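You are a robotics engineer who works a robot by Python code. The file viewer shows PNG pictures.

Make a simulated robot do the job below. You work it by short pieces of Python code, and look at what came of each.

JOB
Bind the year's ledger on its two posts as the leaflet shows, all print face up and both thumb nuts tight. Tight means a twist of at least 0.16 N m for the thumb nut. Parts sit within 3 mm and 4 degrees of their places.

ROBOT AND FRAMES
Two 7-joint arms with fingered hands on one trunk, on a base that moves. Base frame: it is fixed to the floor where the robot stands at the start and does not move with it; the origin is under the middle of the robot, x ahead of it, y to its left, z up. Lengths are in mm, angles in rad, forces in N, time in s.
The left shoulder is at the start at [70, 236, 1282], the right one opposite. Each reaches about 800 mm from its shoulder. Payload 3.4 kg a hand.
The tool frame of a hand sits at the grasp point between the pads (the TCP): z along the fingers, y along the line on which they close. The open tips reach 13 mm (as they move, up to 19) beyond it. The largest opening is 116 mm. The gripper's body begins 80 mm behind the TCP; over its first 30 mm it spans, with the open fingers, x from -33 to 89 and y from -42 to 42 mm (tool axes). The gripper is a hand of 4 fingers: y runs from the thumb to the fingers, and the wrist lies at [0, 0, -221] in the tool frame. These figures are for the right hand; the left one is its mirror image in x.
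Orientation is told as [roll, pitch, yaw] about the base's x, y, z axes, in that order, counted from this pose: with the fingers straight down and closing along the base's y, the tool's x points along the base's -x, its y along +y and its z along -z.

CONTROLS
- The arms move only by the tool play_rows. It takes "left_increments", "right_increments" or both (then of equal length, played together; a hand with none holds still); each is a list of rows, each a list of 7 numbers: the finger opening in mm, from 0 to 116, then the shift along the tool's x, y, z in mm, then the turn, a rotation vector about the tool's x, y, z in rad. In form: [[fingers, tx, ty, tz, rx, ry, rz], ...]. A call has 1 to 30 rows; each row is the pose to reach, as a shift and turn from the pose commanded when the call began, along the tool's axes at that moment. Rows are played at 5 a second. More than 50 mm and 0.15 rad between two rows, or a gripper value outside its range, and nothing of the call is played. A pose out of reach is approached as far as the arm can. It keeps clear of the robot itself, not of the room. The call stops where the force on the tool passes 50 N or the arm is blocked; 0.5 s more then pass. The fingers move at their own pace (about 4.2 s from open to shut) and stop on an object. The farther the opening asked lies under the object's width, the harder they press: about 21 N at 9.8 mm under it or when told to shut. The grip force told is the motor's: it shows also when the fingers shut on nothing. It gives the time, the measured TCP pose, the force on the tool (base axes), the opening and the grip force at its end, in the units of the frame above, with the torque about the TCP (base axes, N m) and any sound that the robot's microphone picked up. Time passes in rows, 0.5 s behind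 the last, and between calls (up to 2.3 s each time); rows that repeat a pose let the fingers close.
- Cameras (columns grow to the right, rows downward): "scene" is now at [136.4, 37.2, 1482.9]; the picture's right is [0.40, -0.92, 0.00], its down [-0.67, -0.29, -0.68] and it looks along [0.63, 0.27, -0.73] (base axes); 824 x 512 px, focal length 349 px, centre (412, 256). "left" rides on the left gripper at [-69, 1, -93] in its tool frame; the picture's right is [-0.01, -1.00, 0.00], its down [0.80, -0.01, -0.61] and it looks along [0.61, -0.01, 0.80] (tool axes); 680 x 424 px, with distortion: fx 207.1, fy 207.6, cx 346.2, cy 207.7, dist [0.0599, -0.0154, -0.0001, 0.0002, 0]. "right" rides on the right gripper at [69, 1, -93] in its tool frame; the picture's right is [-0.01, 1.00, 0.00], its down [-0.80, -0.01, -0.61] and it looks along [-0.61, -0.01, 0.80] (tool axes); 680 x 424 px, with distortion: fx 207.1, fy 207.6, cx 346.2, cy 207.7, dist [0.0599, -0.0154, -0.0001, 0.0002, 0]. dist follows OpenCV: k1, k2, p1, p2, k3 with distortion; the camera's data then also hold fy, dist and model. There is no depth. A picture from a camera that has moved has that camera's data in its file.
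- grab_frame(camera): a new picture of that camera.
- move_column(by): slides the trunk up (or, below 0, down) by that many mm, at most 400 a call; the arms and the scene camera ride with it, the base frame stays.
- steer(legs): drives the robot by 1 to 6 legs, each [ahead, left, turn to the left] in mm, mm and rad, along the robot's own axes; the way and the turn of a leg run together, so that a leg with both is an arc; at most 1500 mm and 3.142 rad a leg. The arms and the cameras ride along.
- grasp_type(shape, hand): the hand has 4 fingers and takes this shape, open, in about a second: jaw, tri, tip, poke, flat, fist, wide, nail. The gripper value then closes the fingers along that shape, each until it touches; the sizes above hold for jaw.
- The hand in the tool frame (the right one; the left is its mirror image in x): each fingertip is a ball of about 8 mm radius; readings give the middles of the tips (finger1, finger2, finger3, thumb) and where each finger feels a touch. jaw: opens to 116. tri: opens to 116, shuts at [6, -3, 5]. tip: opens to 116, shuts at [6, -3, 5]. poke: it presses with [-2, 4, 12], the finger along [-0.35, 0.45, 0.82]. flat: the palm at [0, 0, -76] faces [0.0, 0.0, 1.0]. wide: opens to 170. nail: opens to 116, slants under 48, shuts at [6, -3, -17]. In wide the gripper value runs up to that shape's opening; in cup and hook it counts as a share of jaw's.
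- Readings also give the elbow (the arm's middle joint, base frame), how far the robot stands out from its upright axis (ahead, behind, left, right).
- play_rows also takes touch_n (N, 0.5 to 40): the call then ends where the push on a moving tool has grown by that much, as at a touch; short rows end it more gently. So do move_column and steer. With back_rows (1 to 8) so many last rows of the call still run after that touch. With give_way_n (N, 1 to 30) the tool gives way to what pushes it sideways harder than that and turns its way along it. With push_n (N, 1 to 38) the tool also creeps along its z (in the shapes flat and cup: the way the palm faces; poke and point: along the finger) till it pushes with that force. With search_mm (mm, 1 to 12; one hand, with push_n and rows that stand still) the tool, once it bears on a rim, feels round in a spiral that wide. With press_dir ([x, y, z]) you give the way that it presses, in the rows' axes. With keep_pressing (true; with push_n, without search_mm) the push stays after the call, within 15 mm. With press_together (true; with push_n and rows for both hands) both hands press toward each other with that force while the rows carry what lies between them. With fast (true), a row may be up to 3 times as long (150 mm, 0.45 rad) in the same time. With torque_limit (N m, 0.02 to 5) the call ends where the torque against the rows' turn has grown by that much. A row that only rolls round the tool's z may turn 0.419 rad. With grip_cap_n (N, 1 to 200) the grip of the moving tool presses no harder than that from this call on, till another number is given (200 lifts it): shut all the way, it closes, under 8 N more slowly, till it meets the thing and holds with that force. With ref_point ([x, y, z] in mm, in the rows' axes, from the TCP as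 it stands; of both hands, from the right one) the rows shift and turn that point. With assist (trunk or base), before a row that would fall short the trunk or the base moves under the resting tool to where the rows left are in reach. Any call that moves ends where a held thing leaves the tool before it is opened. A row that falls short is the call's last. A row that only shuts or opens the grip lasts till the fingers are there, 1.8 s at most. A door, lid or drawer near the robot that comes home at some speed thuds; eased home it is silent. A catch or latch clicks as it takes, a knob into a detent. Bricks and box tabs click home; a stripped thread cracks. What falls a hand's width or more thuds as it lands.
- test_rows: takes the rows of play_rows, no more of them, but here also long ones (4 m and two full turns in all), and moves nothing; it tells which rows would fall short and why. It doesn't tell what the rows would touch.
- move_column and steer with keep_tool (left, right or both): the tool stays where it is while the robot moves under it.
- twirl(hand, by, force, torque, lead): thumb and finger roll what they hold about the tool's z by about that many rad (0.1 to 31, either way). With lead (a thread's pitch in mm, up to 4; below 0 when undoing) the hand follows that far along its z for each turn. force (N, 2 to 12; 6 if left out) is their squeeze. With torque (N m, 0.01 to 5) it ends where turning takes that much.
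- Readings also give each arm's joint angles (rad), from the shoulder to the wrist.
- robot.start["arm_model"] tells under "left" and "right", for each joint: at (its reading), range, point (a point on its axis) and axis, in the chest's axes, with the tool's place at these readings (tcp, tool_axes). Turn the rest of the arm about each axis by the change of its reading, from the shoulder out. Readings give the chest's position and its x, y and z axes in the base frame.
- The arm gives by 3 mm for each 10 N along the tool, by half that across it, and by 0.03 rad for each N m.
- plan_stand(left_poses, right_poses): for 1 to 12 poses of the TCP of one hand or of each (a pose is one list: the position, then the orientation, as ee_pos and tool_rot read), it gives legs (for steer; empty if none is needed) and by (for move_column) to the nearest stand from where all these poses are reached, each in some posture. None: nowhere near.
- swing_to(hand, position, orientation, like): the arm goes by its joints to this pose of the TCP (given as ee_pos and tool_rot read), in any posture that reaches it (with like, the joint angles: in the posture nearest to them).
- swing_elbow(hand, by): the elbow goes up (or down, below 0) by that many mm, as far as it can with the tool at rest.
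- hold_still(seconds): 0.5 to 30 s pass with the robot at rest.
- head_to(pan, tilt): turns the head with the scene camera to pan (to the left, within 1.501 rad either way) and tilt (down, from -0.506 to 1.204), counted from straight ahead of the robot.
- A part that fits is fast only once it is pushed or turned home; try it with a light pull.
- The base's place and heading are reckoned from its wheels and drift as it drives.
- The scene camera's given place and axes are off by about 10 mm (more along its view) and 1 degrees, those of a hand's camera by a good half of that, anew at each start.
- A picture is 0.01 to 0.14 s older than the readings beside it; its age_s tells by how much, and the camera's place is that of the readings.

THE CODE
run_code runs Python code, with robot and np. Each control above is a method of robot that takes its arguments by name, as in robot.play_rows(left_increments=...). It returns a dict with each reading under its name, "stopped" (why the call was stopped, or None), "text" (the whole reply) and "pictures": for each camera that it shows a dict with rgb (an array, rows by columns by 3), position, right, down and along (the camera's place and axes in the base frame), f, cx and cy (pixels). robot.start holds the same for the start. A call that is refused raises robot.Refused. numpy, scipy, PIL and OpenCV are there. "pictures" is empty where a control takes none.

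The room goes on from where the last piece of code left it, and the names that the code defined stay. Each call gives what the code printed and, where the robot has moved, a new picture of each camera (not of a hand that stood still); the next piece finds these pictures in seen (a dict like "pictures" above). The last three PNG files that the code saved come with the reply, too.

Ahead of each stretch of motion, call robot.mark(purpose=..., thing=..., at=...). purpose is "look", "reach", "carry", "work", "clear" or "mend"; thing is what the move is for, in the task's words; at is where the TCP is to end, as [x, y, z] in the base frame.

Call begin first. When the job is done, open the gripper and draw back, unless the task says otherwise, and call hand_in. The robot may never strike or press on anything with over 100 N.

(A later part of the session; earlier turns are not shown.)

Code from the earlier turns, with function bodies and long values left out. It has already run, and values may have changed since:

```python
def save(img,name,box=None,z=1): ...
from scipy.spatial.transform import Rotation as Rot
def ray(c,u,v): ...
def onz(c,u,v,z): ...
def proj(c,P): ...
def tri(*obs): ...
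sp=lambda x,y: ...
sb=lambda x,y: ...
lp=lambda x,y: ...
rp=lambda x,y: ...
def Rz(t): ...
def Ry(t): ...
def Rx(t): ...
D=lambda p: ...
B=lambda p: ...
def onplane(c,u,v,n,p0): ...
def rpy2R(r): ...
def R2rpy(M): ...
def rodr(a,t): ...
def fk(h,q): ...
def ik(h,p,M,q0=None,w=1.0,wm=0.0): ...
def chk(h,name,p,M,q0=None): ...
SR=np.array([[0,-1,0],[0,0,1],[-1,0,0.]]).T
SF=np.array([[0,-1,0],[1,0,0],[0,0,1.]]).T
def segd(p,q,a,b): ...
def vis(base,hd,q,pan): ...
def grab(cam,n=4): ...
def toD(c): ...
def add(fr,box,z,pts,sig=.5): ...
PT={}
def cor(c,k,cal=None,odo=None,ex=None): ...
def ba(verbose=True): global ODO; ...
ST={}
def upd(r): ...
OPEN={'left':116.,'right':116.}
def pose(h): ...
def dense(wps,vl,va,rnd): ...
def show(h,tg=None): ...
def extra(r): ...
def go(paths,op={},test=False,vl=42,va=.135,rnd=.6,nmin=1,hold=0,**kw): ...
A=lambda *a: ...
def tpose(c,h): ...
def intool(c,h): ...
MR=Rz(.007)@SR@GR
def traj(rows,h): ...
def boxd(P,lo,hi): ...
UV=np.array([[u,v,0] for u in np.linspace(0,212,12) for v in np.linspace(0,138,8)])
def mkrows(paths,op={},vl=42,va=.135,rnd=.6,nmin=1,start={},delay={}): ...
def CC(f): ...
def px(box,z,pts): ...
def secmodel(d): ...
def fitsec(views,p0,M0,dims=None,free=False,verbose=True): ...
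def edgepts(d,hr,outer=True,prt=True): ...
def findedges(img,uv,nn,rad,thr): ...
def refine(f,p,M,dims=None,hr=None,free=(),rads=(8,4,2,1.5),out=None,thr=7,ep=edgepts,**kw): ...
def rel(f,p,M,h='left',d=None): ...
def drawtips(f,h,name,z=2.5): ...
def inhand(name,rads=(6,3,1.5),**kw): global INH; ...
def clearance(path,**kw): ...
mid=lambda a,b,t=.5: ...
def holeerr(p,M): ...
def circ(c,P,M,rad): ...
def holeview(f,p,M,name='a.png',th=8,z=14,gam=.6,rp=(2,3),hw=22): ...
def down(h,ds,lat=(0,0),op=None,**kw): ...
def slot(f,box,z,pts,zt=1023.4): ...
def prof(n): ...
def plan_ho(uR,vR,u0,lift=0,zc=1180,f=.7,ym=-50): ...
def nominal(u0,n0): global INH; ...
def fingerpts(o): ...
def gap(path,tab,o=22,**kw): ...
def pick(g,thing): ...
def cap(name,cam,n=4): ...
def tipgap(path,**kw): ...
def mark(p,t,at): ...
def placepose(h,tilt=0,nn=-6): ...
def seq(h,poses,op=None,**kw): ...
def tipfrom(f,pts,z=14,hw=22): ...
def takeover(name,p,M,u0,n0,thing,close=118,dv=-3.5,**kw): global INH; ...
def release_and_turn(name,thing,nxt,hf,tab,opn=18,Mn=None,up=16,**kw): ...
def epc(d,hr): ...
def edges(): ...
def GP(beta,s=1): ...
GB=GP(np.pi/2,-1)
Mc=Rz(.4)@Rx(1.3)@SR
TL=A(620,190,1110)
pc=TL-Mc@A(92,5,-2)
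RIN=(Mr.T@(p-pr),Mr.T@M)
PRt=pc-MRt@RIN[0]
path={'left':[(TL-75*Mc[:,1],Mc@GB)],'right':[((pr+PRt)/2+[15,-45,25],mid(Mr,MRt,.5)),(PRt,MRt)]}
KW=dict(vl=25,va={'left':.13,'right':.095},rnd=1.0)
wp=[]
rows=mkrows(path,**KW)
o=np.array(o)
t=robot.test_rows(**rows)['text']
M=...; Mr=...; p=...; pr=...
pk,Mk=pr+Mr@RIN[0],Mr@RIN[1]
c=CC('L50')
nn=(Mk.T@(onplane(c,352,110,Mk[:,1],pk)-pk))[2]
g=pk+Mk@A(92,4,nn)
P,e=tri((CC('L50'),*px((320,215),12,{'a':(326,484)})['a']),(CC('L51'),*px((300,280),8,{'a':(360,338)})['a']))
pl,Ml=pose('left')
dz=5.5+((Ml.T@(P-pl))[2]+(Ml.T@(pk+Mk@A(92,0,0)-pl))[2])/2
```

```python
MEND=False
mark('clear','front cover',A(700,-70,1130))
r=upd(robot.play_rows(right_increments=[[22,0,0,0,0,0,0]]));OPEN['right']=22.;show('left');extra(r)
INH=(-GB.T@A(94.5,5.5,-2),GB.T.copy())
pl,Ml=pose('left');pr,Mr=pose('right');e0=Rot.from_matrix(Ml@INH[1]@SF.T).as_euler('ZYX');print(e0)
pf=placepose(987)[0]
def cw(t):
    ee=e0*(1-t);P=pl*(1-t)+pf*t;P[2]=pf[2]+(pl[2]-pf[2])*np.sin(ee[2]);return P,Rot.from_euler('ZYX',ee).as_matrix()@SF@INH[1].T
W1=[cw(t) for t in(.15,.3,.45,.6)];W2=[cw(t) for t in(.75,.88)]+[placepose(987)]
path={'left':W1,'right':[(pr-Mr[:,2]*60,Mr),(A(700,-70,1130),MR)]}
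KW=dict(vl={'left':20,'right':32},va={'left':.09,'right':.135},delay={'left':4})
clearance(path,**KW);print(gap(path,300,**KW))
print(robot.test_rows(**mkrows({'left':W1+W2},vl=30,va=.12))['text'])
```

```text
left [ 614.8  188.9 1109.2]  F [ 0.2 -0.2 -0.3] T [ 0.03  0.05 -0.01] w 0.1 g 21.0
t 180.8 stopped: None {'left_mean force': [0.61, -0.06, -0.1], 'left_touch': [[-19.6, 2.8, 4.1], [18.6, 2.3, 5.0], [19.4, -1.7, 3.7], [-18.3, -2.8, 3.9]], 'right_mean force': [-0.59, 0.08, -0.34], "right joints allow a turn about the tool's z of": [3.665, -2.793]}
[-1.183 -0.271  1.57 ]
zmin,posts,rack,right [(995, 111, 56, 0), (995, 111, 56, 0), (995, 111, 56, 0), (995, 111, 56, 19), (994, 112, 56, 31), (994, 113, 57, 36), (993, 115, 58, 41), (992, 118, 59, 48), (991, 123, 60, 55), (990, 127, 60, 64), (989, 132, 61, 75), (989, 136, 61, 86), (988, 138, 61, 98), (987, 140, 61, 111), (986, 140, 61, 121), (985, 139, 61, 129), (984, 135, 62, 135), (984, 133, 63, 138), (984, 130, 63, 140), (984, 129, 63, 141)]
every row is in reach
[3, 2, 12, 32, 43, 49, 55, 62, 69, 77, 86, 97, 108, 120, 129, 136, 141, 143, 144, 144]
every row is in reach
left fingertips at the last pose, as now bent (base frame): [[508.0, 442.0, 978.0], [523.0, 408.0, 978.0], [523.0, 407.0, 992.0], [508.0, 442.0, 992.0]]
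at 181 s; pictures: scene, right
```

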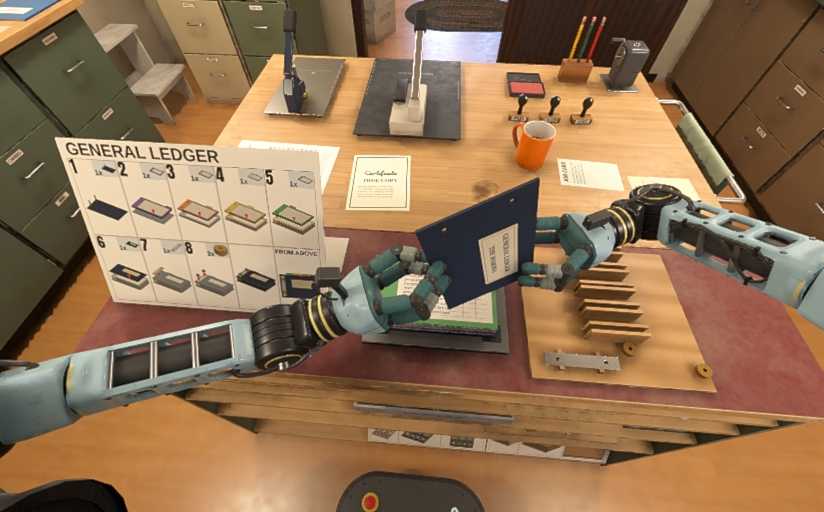

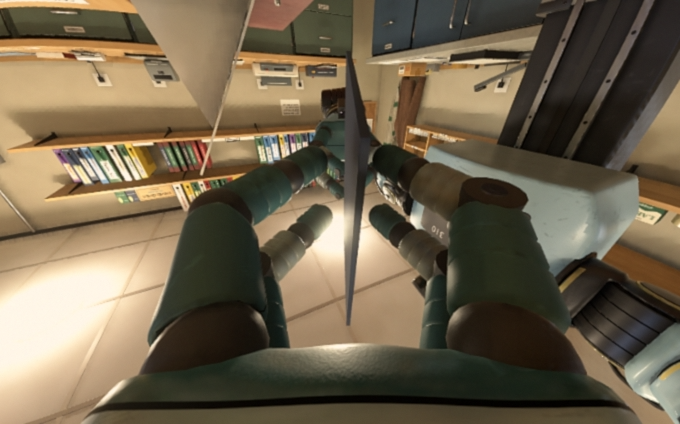

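```python
path['right'][0]=(pr-Mr[:,2]*60+Mr[:,1]*8,Mr)
path['left']=[(a-[0,0,18*t],b) for (a,b),t in zip(W1,(.25,.5,.75,1))]
mark('carry','front cover',placepose(950)[0])
r=go(path,{'right':lambda t:22 if t<.15 else 100},**KW);print(r['left_joint angles'])
def inscene(name,cam='scene',rads=(5,3,2,1.5),out=None):
    global INH
    cap(name,cam,8);tp,tM=pose('left');p,M,y=refine(name,tp+tM@INH[0],tM@INH[1],rads=rads,ep=epc,out=out);INH=(tM.T@(p-tp),tM.T@M)
    print('TCP in cover',(-INH[1].T@INH[0]).round(1),'rot about u,v,n',Rot.from_matrix(GB@INH[1]).as_rotvec());return p,M
p,M=inscene('S11',out='a.png')
```

```text
left [ 628.   192.6 1040.1] err [3.  1.1 0.1] [ 0.003 -0.002  0.003] F [ 0.2 -0.2  0. ] T [0.02 0.05 0.01] w 0.1 g 20.9
right [ 700.4  -70.  1129.9] err [ 0.4  0.  -0.1] [ 0.004 -0.002  0.008] F [-0.3 -0.5 -0.2] T [0.04 0.02 0.  ] w 100.4 g 0.1
t 185.3 stopped: None {'left_touch': [[-19.0, 1.4, 4.0], [19.3, 1.6, 5.1], [19.2, -2.6, 3.5], [-19.4, -2.4, 4.5]], "left joints allow a turn about the tool's z of": [1.745, -5.061], "right joints allow a turn about the tool's z of": [2.269, -3.665]}
[-0.483, 0.271, -0.66, 2.147, -1.993, -0.237, -1.894]
edge res {0: (33, -0.22, 0.22), 1: (40, 0.26, 0.26), 2: (24, 0.04, 0.08), 3: (14, 0.1, 0.1), 4: (30, 0.2, 0.2), 5: (30, -0.43, 0.43), 6: (30, 0.0, 0.01), 7: (16, -0.1, 0.1)}
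TCP in cover [93.5  6.9 -4.3] rot about u,v,n [-0.015 -0.004  0.004]
at 185 s; pictures: scene, right, left
```

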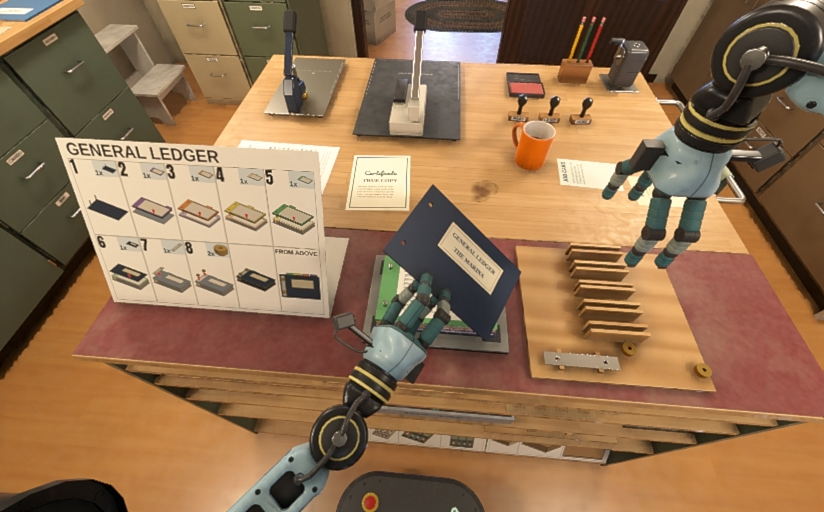

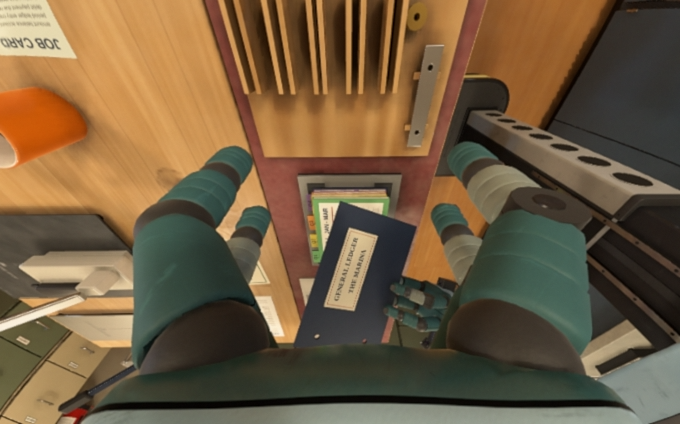

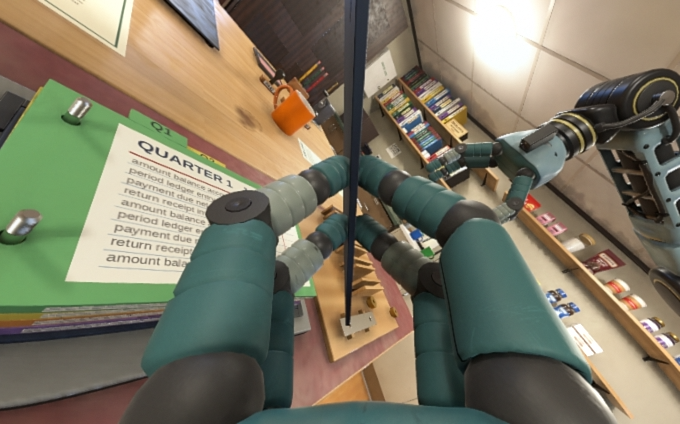

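```python
INH=(-GB.T@A(94,6,-2),GB.T@Rx(-.025))
tg=placepose(962)
path={'left':[(W2[0][0]-[0,0,20],W2[0][1]),(W2[1][0]-[0,0,22],W2[1][1]),tg],'right':[(A(698,130,1115),MR),(A(696,280,1025),MR)]}
KW=dict(vl={'left':14,'right':36},va={'left':.08,'right':.135},delay={'right':5})
clearance(path,**KW);t=robot.test_rows(**mkrows(path,**KW))['text']
if 'every row' in t:
    r=go(path,**KW);print(r['left_joint angles'],r['right_joint angles'])
    cap('L53','left',6);p,M=inscene('R15','right',rads=(8,5,3,1.5));holeerr(p,M);holeview('R15',p,M,th=4,hw=16,z=20)
```

```text
zmin,posts,rack,right [(965, 113, 67, 160), (964, 109, 67, 161), (964, 104, 67, 164), (963, 96, 69, 167), (962, 87, 70, 171), (961, 76, 73, 171), (959, 65, 76, 167), (958, 53, 80, 160), (957, 40, 84, 153), (956, 27, 90, 150), (955, 17, 94, 149), (954, 10, 97, 146), (954, 8, 98, 136), (954, 8, 98, 119), (954, 8, 98, 101), (954, 8, 98, 83), (954, 8, 98, 69), (954, 8, 98, 61), (954, 8, 98, 58)]
every row is in reach
left [633.5 193.3 962.1] err [ 1.1 -0.3  1.9] [-0.004 -0.001  0.007] F [ 0.1 -0.   0. ] T [0.04 0.06 0.  ] w 0.1 g 21.0
right [ 698.2  279.3 1024.9] err [ 2.2 -0.7 -0.1] [-0.004 -0.    -0.001] F [-0.3  0.1  0.6] T [0.04 0.   0.  ] w 100.4 g 0.0
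t 189.3 stopped: None {'left_touch': [[-19.3, 2.3, 4.1], [18.9, 1.1, 5.4], [19.0, -1.9, 3.5], [-18.9, -1.9, 3.7]], "left joints allow a turn about the tool's z of": [1.047, -4.363], "right joints allow a turn about the tool's z of": [1.92, -4.189]}
[-0.408, 0.002, -0.82, 1.721, -2.023, -0.841, -1.365] [1.74, -0.077, -1.906, 1.222, -1.286, 1.311, 1.225]
edge res {0: (14, -0.06, 0.06), 1: (17, -0.11, 0.13), 2: (24, 0.07, 0.09), 4: (7, 0.15, 0.16), 5: (7, 0.16, 0.23), 6: (30, -0.04, 0.09), 7: (1, 1.33, 1.33)}
TCP in cover [92.9  4.5 -5.3] rot about u,v,n [-0.045 -0.003  0.004]
hole-post near [ 1.92 -2.02 18.13] far [ 1.9  -1.3  16.51] normal [0.02  0.008 1.   ]
at 189 s; pictures: scene, right, left, a.png
```

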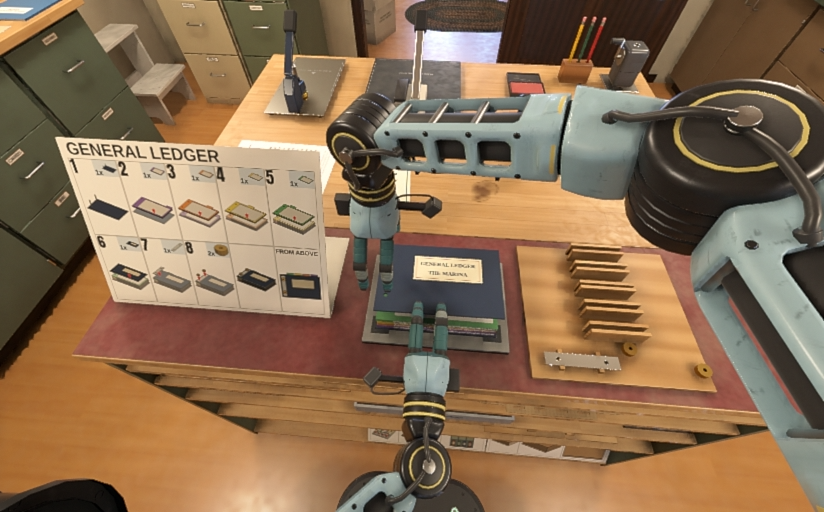

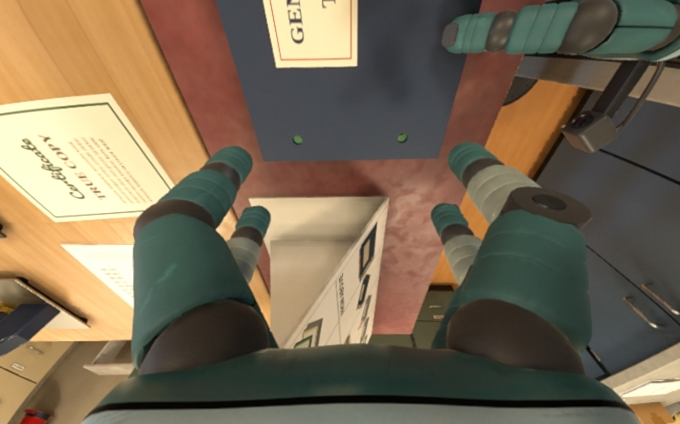

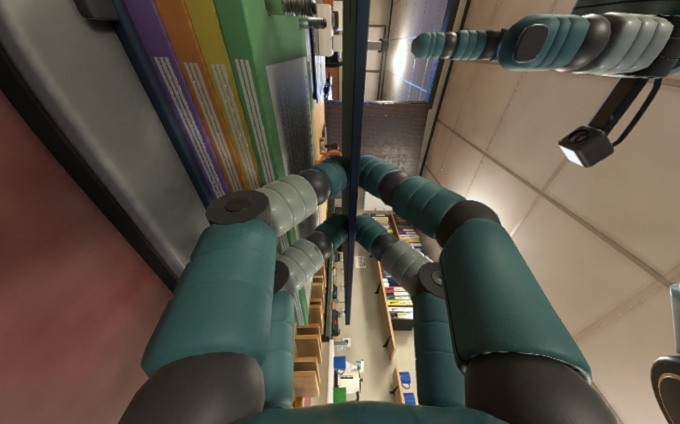

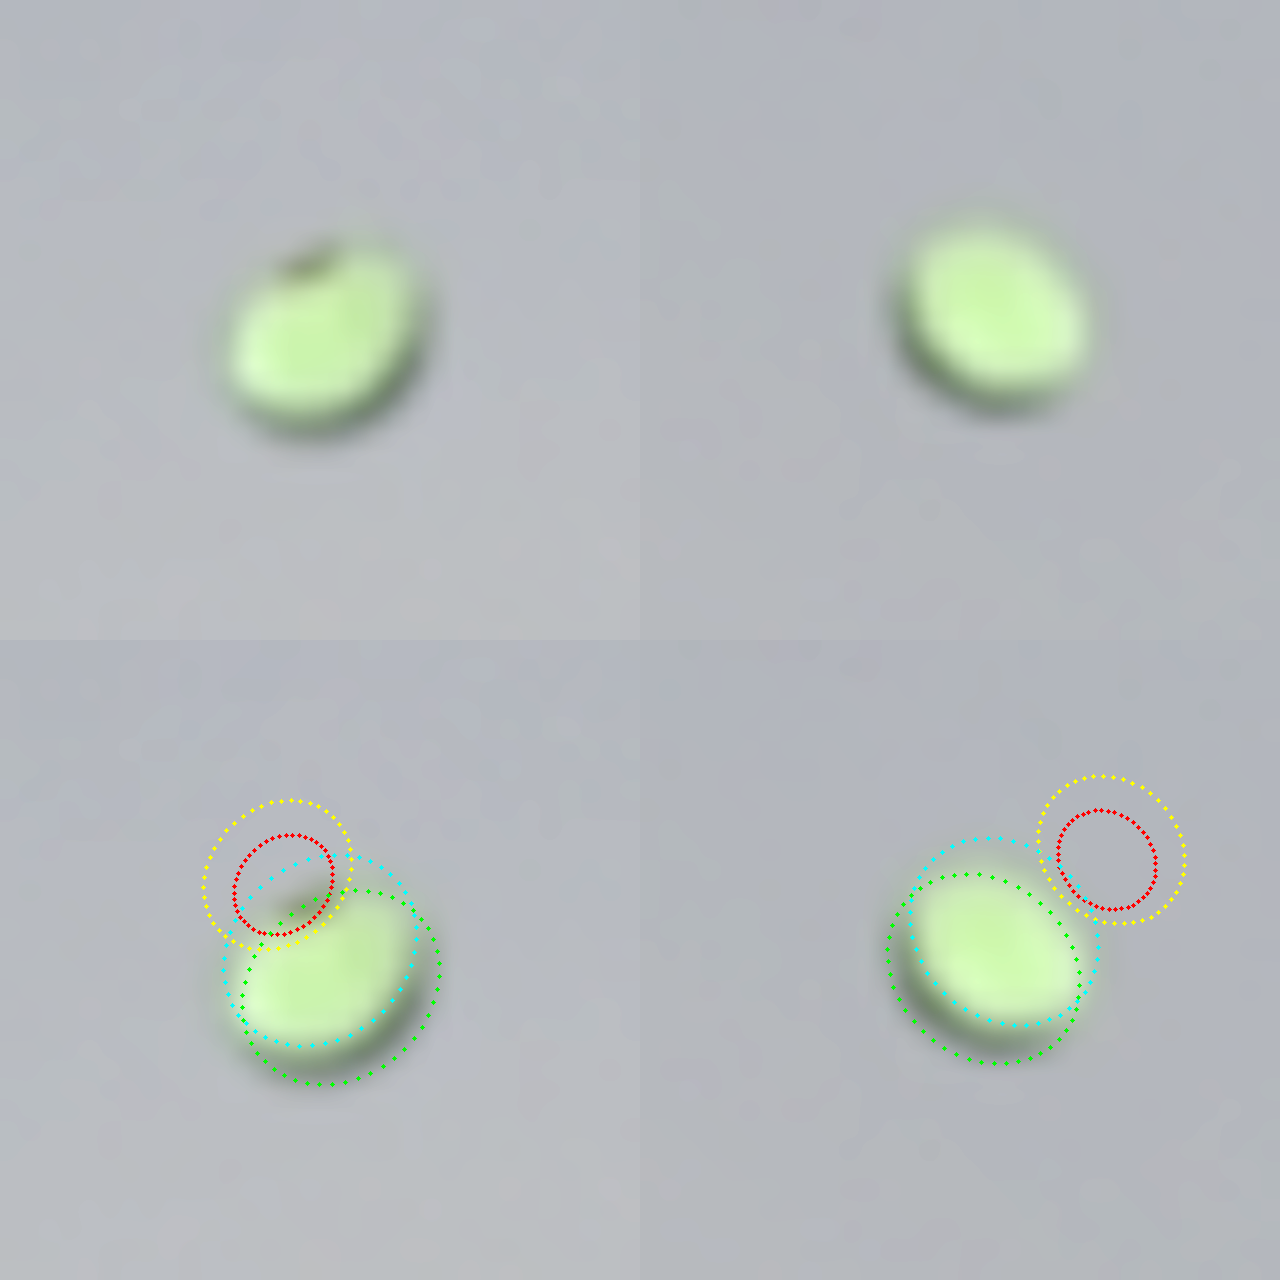

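```python
def nudge(h,dps,rv=(0,0,0),about=None,op=None,**kw):
    p0,M0=pose(h);about=p0 if about is None else about;ps=[]
    for d,f in dps:
        Q=Rot.from_rotvec(A(*rv)*f).as_matrix();ps.append((about+Q@(p0-about)+A(*d),Q@M0))
    return seq(h,ps,op,**kw)
hm=(PT['pn1']+PT['pf1'])/2
r=nudge('left',[((-.6,.4,-2),.4),((-1.2,.8,-5),.8),((-1.4,1,-8),1),((-1.4,1,-9.5),1)],rv=(0.005,0,-.007),about=hm+[0,0,15])
cap('L54','left',6);p,M=inscene('R16','right',rads=(8,5,3,1.5));holeerr(p,M);holeview('R16',p,M,th=4,hw=16,z=20)
save(CC('L54')['rgb'],'b.png',(220,0,420,260),4)
```

```text
left [629.5 194.3 950. ] err [-2.1  0.3 -0. ] [ 0.005  0.001 -0.003] F [0.5 0.2 0.2] T [0.02 0.04 0.  ] w 0.1 g 21.0
t 190.5 stopped: None {'left_touch': [[-19.0, 2.4, 4.7], [18.6, 2.6, 5.2], [18.1, -2.4, 3.5], [-18.9, -2.0, 3.8]], "left joints allow a turn about the tool's z of": [1.222, -4.363]}
edge res {0: (15, -0.2, 0.29), 1: (18, -1.04, 1.04), 2: (24, 0.07, 0.14), 4: (7, -0.07, 0.08), 5: (7, 1.35, 1.35), 6: (30, -0.05, 0.06), 7: (1, -0.01, 0.01)}
TCP in cover [92.2  5.4 -6.8] rot about u,v,n [-0.036 -0.023  0.003]
hole-post near [-0.47 -0.9   9.17] far [-0.48 -1.    8.02] normal [0.014 0.018 1.   ]
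at 190 s; pictures: scene, left, a.png, b.png
```

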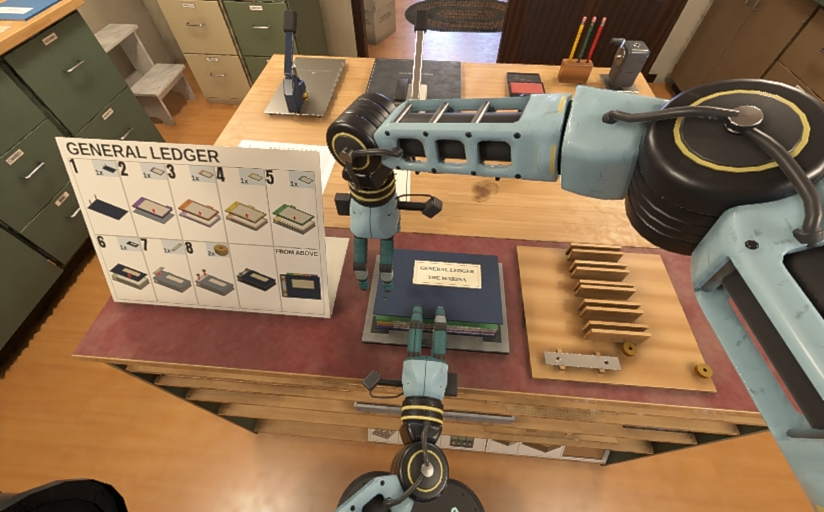

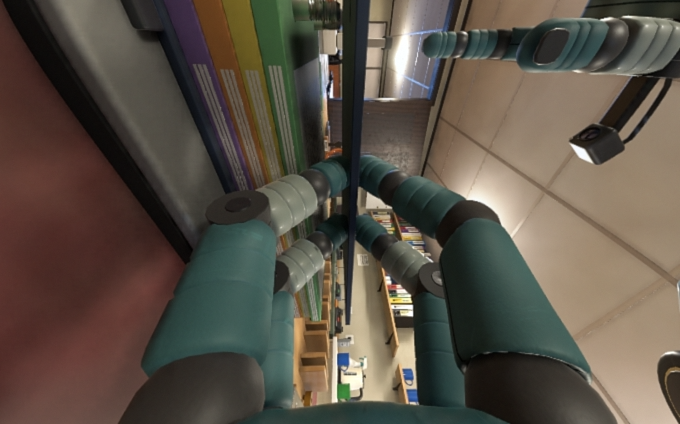

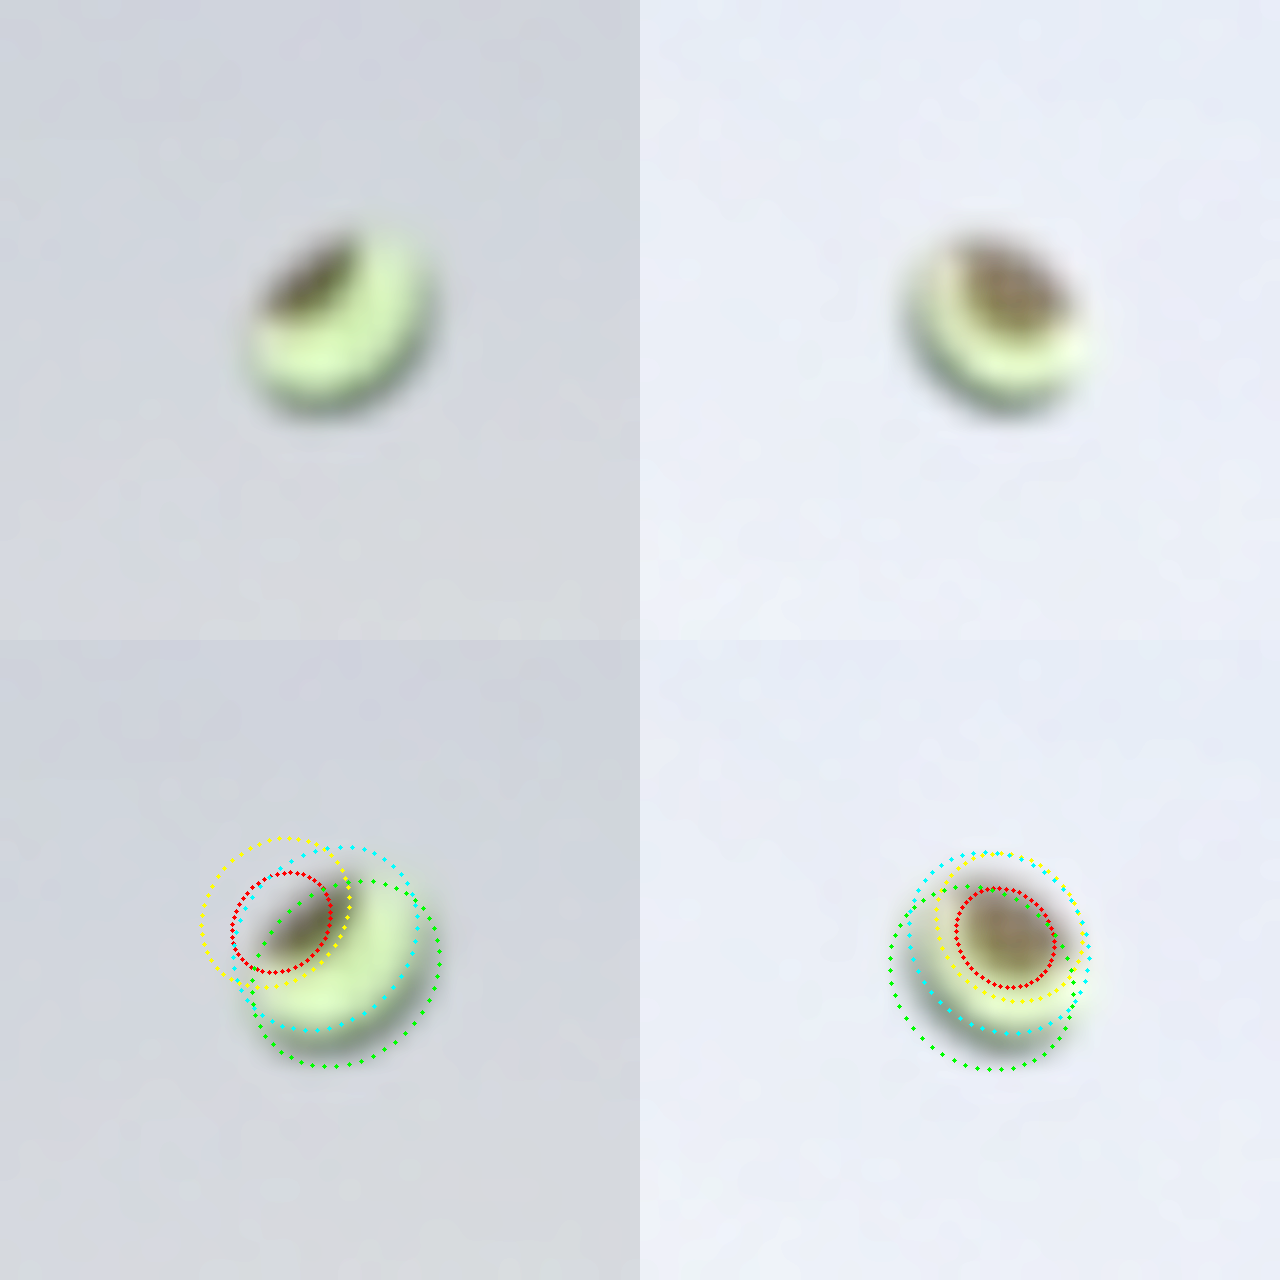

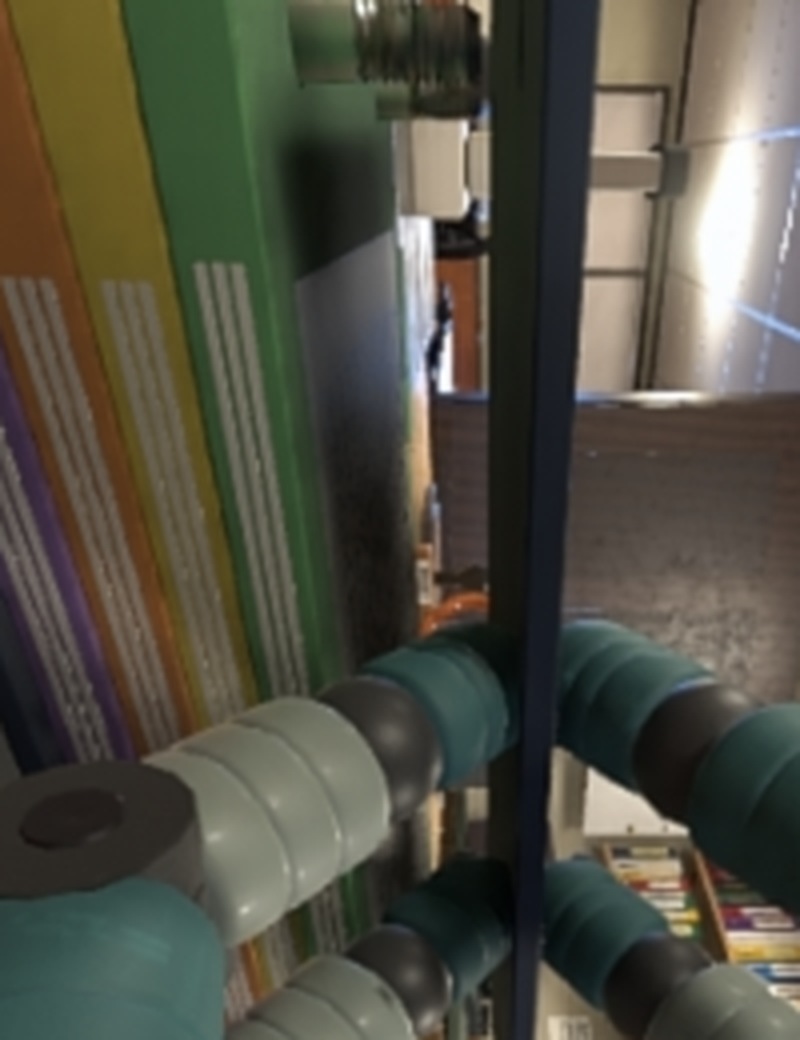

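```python
r=nudge('left',[((.5,.4,-.5),.1),((.7,.6,-1.3),.2),((.7,.6,-2.2),.35),((.7,.6,-3.2),.5),((.7,.6,-4.2),.7),((.7,.6,-5.2),.85),((.7,.6,-6),1)],rv=(0,.055,0),touch_n=3)
cap('L55','left',6);p,M=inscene('R17','right',rads=(8,5,3,3,1.5));holeerr(p,M);holeview('R17',p,M,th=4,hw=16,z=20)
save(CC('L55')['rgb'],'b.png',(220,0,420,260),4)
```

```text
left [630.  194.7 948.6] err [-1.9 -0.4  4.5] [-0.004 -0.024 -0.004] F [0.5 0.1 0.7] T [ 0.01  0.08 -0.06] w 0.1 g 20.9
t 192.2 stopped: stopped in row 6 (left hand): the force on the tool changed by as much as was asked; the commanded pose now lies on the row's line, as far along as the tool got {'left_touch': [[-19.2, 2.1, 4.1], [19.3, 1.9, 5.0], [18.5, -1.7, 4.0], [-19.3, -1.9, 4.5]], "left joints allow a turn about the tool's z of": [1.047, -4.363], 'stopped in row 6 (left hand)': "the force on the tool changed by as much as was asked; the commanded pose now lies on the row's line, as far along as the tool got"}
edge res {0: (10, -0.57, 0.97), 1: (16, -1.04, 1.14), 2: (24, 0.08, 0.1), 4: (8, -0.25, 0.25), 6: (29, -0.05, 0.16), 7: (5, 0.03, 0.06)}
TCP in cover [ 91.1   4.3 -10.8] rot about u,v,n [-0.004 -0.099 -0.011]
hole-post near [ 0.8  -0.7   5.97] far [ 0.79 -2.08  4.83] normal [0.015 0.098 0.995]
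at 192 s; pictures: scene, a.png, b.png
```

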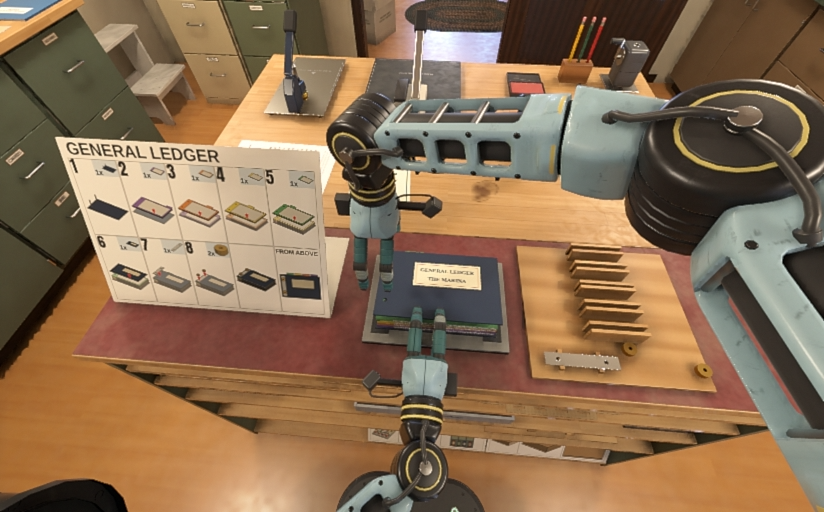

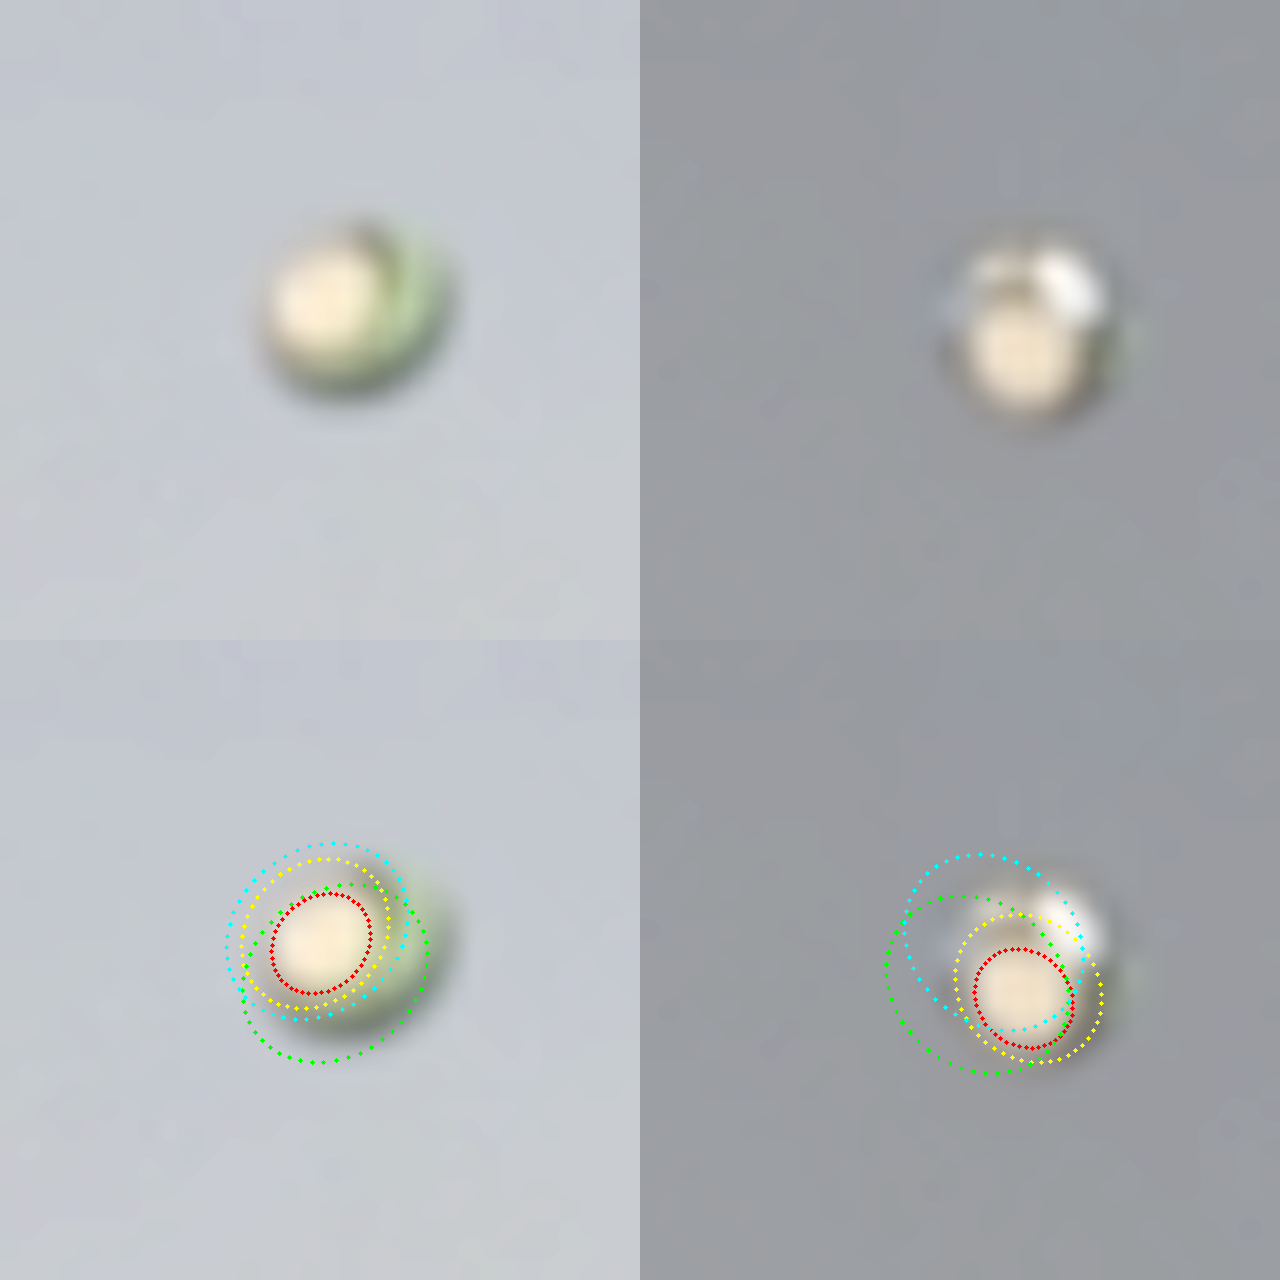

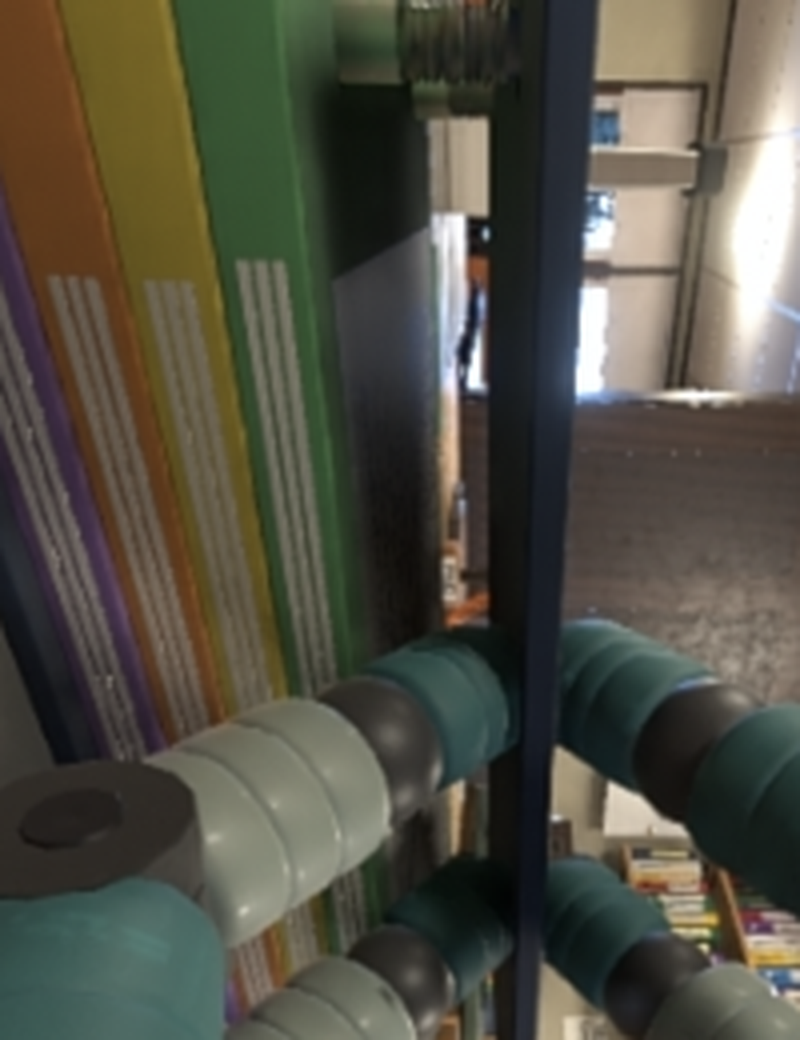

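```python
pl,Ml=pose('left');ab=A(635,213,948);Q=Rx(-.10)
mark('carry','front cover',pl)
r=go({'left':[(ab+Q@(pl-ab)+[0,.3,0],Q@Ml)],'right':[(A(696,279,963),MR)]},vl={'left':3,'right':12},va=.017)
cap('L56','left',6);cap('R18','right',6)
save(CC('L56')['rgb'],'b.png',(220,0,460,260),4);save(CC('R18')['rgb'],'a.png',(180,60,520,260),4)
```

```text
left [631.2 195.7 949.5] err [ 1.  -0.3 -1.1] [ 0.011  0.005 -0.001] F [-0.2  0.2  2.3] T [ 0.11  0.07 -0.06] w 0.1 g 21.5
right [695.5 280.1 963.6] err [-0.5  1.1  0.6] [-0.004 -0.     0.001] F [-0.7  0.4  0. ] T [-0.03  0.    0.02] w 100.4 g 0.0
t 194.4 stopped: None {'left_touch': [[-19.5, 3.3, 3.4], [18.5, 2.0, 4.7], [19.2, -2.7, 3.7], [-18.9, -3.3, 4.1]], "left joints allow a turn about the tool's z of": [1.222, -4.363], "right joints allow a turn about the tool's z of": [1.745, -4.189]}
at 194 s; pictures: scene, right, left, b.png, a.png
```

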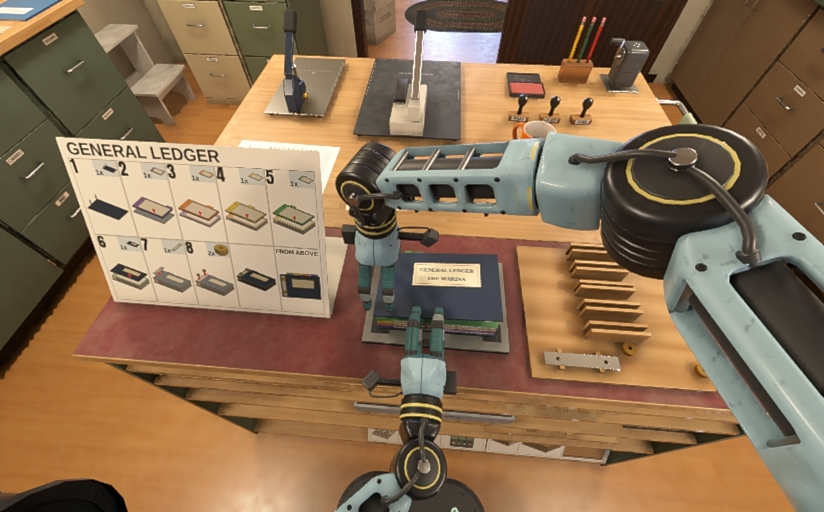

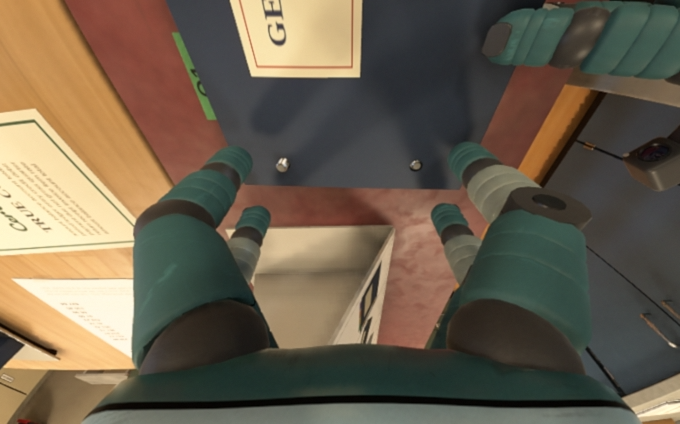

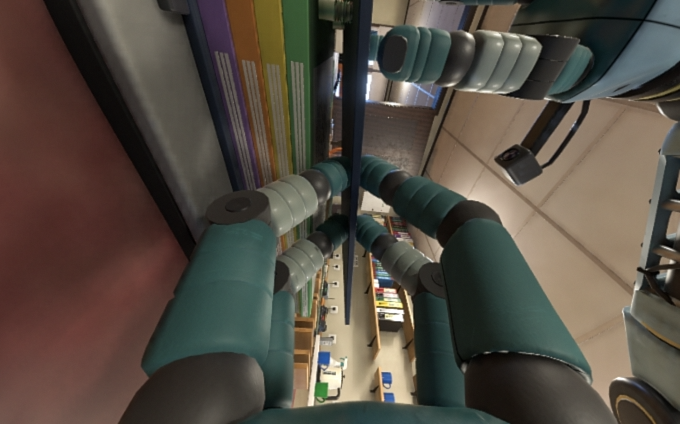

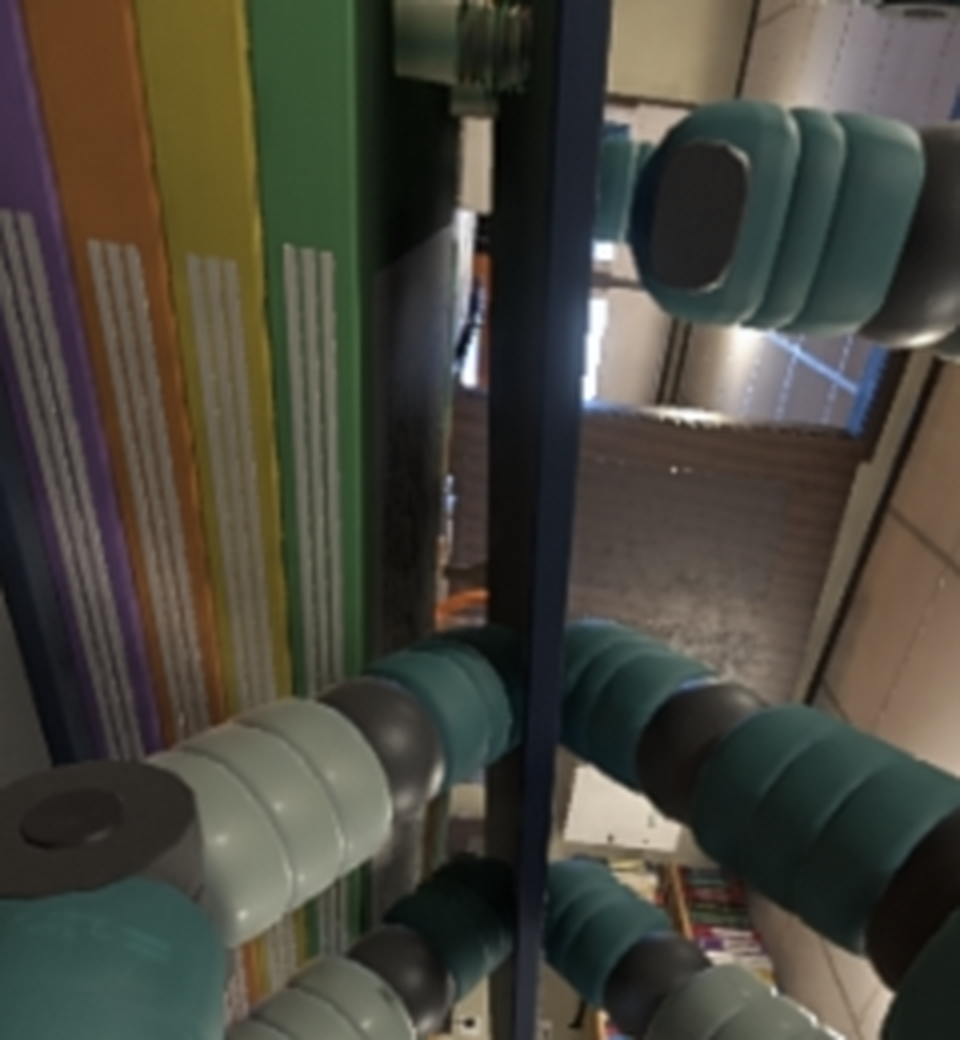

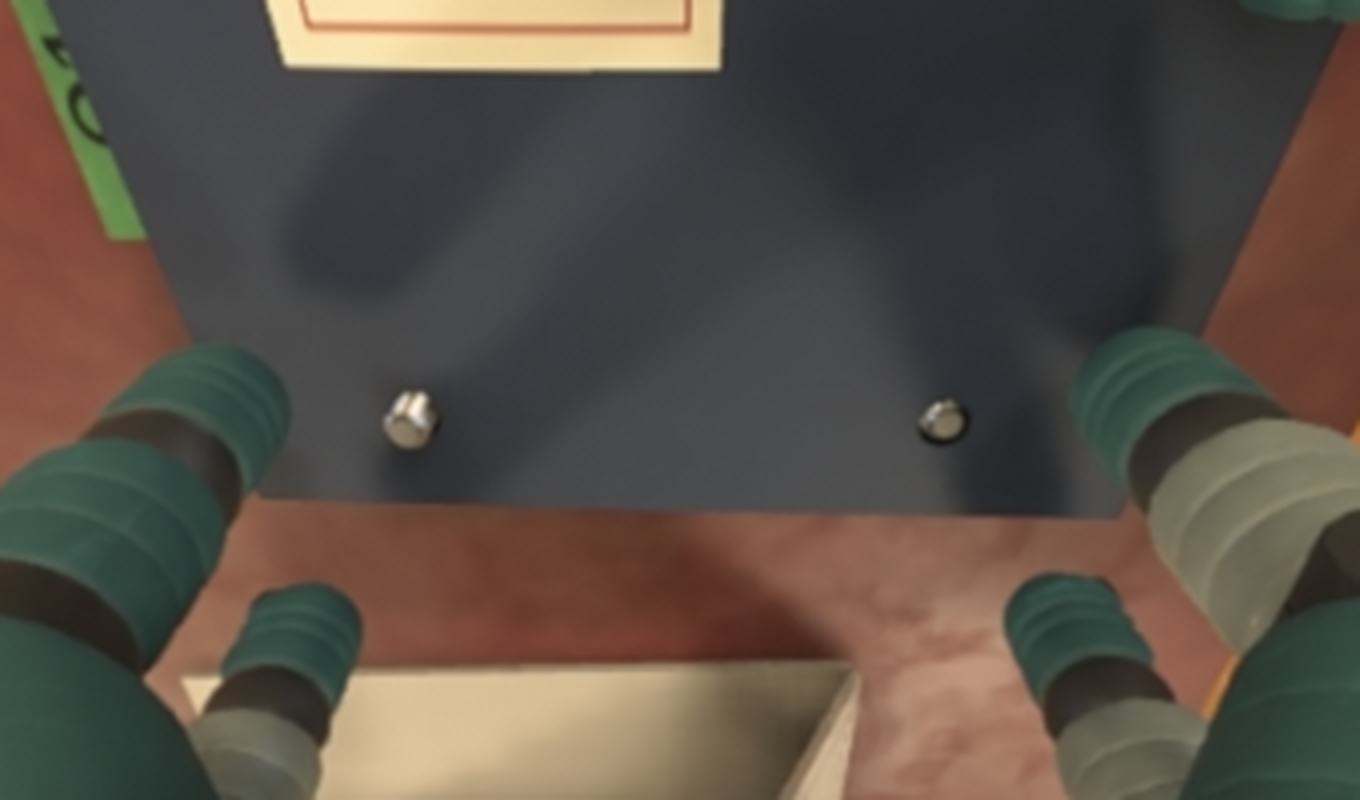

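```python
print(pose('left'),pose('right'),OPEN)
```

```text
(array([631.618, 196.061, 948.195]), array([[-0.003, -0.017,  1.   ],
       [-0.996, -0.087, -0.005],
       [ 0.087, -0.996, -0.017]])) (array([695.491, 280.075, 963.6  ]), array([[ 0.008, -1.   ,  0.   ],
       [-1.   , -0.008, -0.004],
       [ 0.004, -0.   , -1.   ]])) {'left': 0.0, 'right': 100.0}
at 194 s; pictures: none, as the robot has not moved
```

```python
c=cap('S12','scene');save(c['rgb'],'a.png',None,1.6)
c=cap('L57','left');save(c['rgb'],'b.png',None,2)
c=cap('R19','right');save(c['rgb'],'c.png',None,2)
show('left');show('right')
print({k:v for k,v in ST.items() if k not in('text',)})
```

```text
left [631.6 196.1 948.2]  F [-0.2  0.2  2.3] T [ 0.11  0.07 -0.06] w 0.1 g 21.5
right [695.5 280.1 963.6]  F [-0.7  0.4  0. ] T [-0.03  0.    0.02] w 100.4 g 0.0
{'stopped': None, 'time': 194.4, 'left_ee_pos': array([507.487, 424.074, 948.195]), 'left_tool_rot': array([-1.554,  0.087,  1.963]), 'left_ft_force': [-0.3, 0.1, 2.3], 'left_wrist_torque': [0.07, 0.11, -0.06], 'left_width': 0.1, 'left_grip_force': 21.5, 'left_shape': 'jaw', 'left_fingertips': [[-18.0, 6.6, 4.0], [20.0, 6.2, 5.5], [19.3, -6.9, 3.6], [-18.7, -7.7, 4.1]], 'left_joint angles': [-0.415, 0.017, -0.815, 1.728, -1.974, -0.82, -1.302], 'left_elbow': [35.6, 466.3, 1024.3], 'right_ee_pos': [534.1, 526.2, 963.6], 'right_tool_rot': [0.0, 0.004, 1.974], 'right_ft_force': [-0.8, 0.1, 0.0], 'right_wrist_torque': [-0.03, -0.01, 0.02], 'right_width': 100.4, 'right_grip_force': 0.0, 'right_shape': 'jaw', 'right_fingertips': [[18.5, 58.4, 5.2], [-19.4, 58.3, 3.8], [-19.3, -58.0, 4.7], [18.9, -57.7, 4.6]], 'right_joint angles': [1.627, -0.112, -1.979, 1.175, -1.351, 1.215, 1.227], 'right_elbow': [522.1, 239.6, 1284.7], 'trunk travel left (down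, up)': [-789.0, 151.0], 'robot x, y, heading': [139.9, 271.8, 0.391], 'stands out': [531.0, 263.0, 302.0, 294.0], 'chest position': [140.7, 273.7, 1281.0], 'chest axes': [[0.9233, 0.3842, -0.0016], [-0.3842, 0.9233, -0.0001], [0.0014, 0.0007, 1.0]], 'head pan, tilt': [0.082, 0.948], "left joints allow a turn about the tool's z of": [1.222, -4.363], "right joints allow a turn about the tool's z of": [1.745, -4.189], 'left_mean force': [0.61, -0.06, -0.1], 'right_mean force': [-0.59, 0.08, -0.34], 'right_touch': [[19.4, 1.3, 4.7], [-17.3, 1.8, 3.2], [-18.8, -1.8, 3.9], [17.5, -2.8, 3.4]], 'left_touch': [[-19.5, 3.3, 3.4], [18.5, 2.0, 4.7], [19.2, -2.7, 3.7], [-18.9, -3.3, 4.1]], 'stopped in row 4 (left hand)': 'the held thing left the tool; the commanded pose is now the measured one', 'stopped in row 7 (left hand)': "the force on the tool changed by as much as was asked; the commanded pose now lies on the row's line, as far along as the tool got", 'stopped in row 6 (left hand)': "the force on the tool changed by as much as was asked; the commanded pose now lies on the row's line, as far along as the tool got"}
at 194 s; pictures: a.png, b.png, c.png
```

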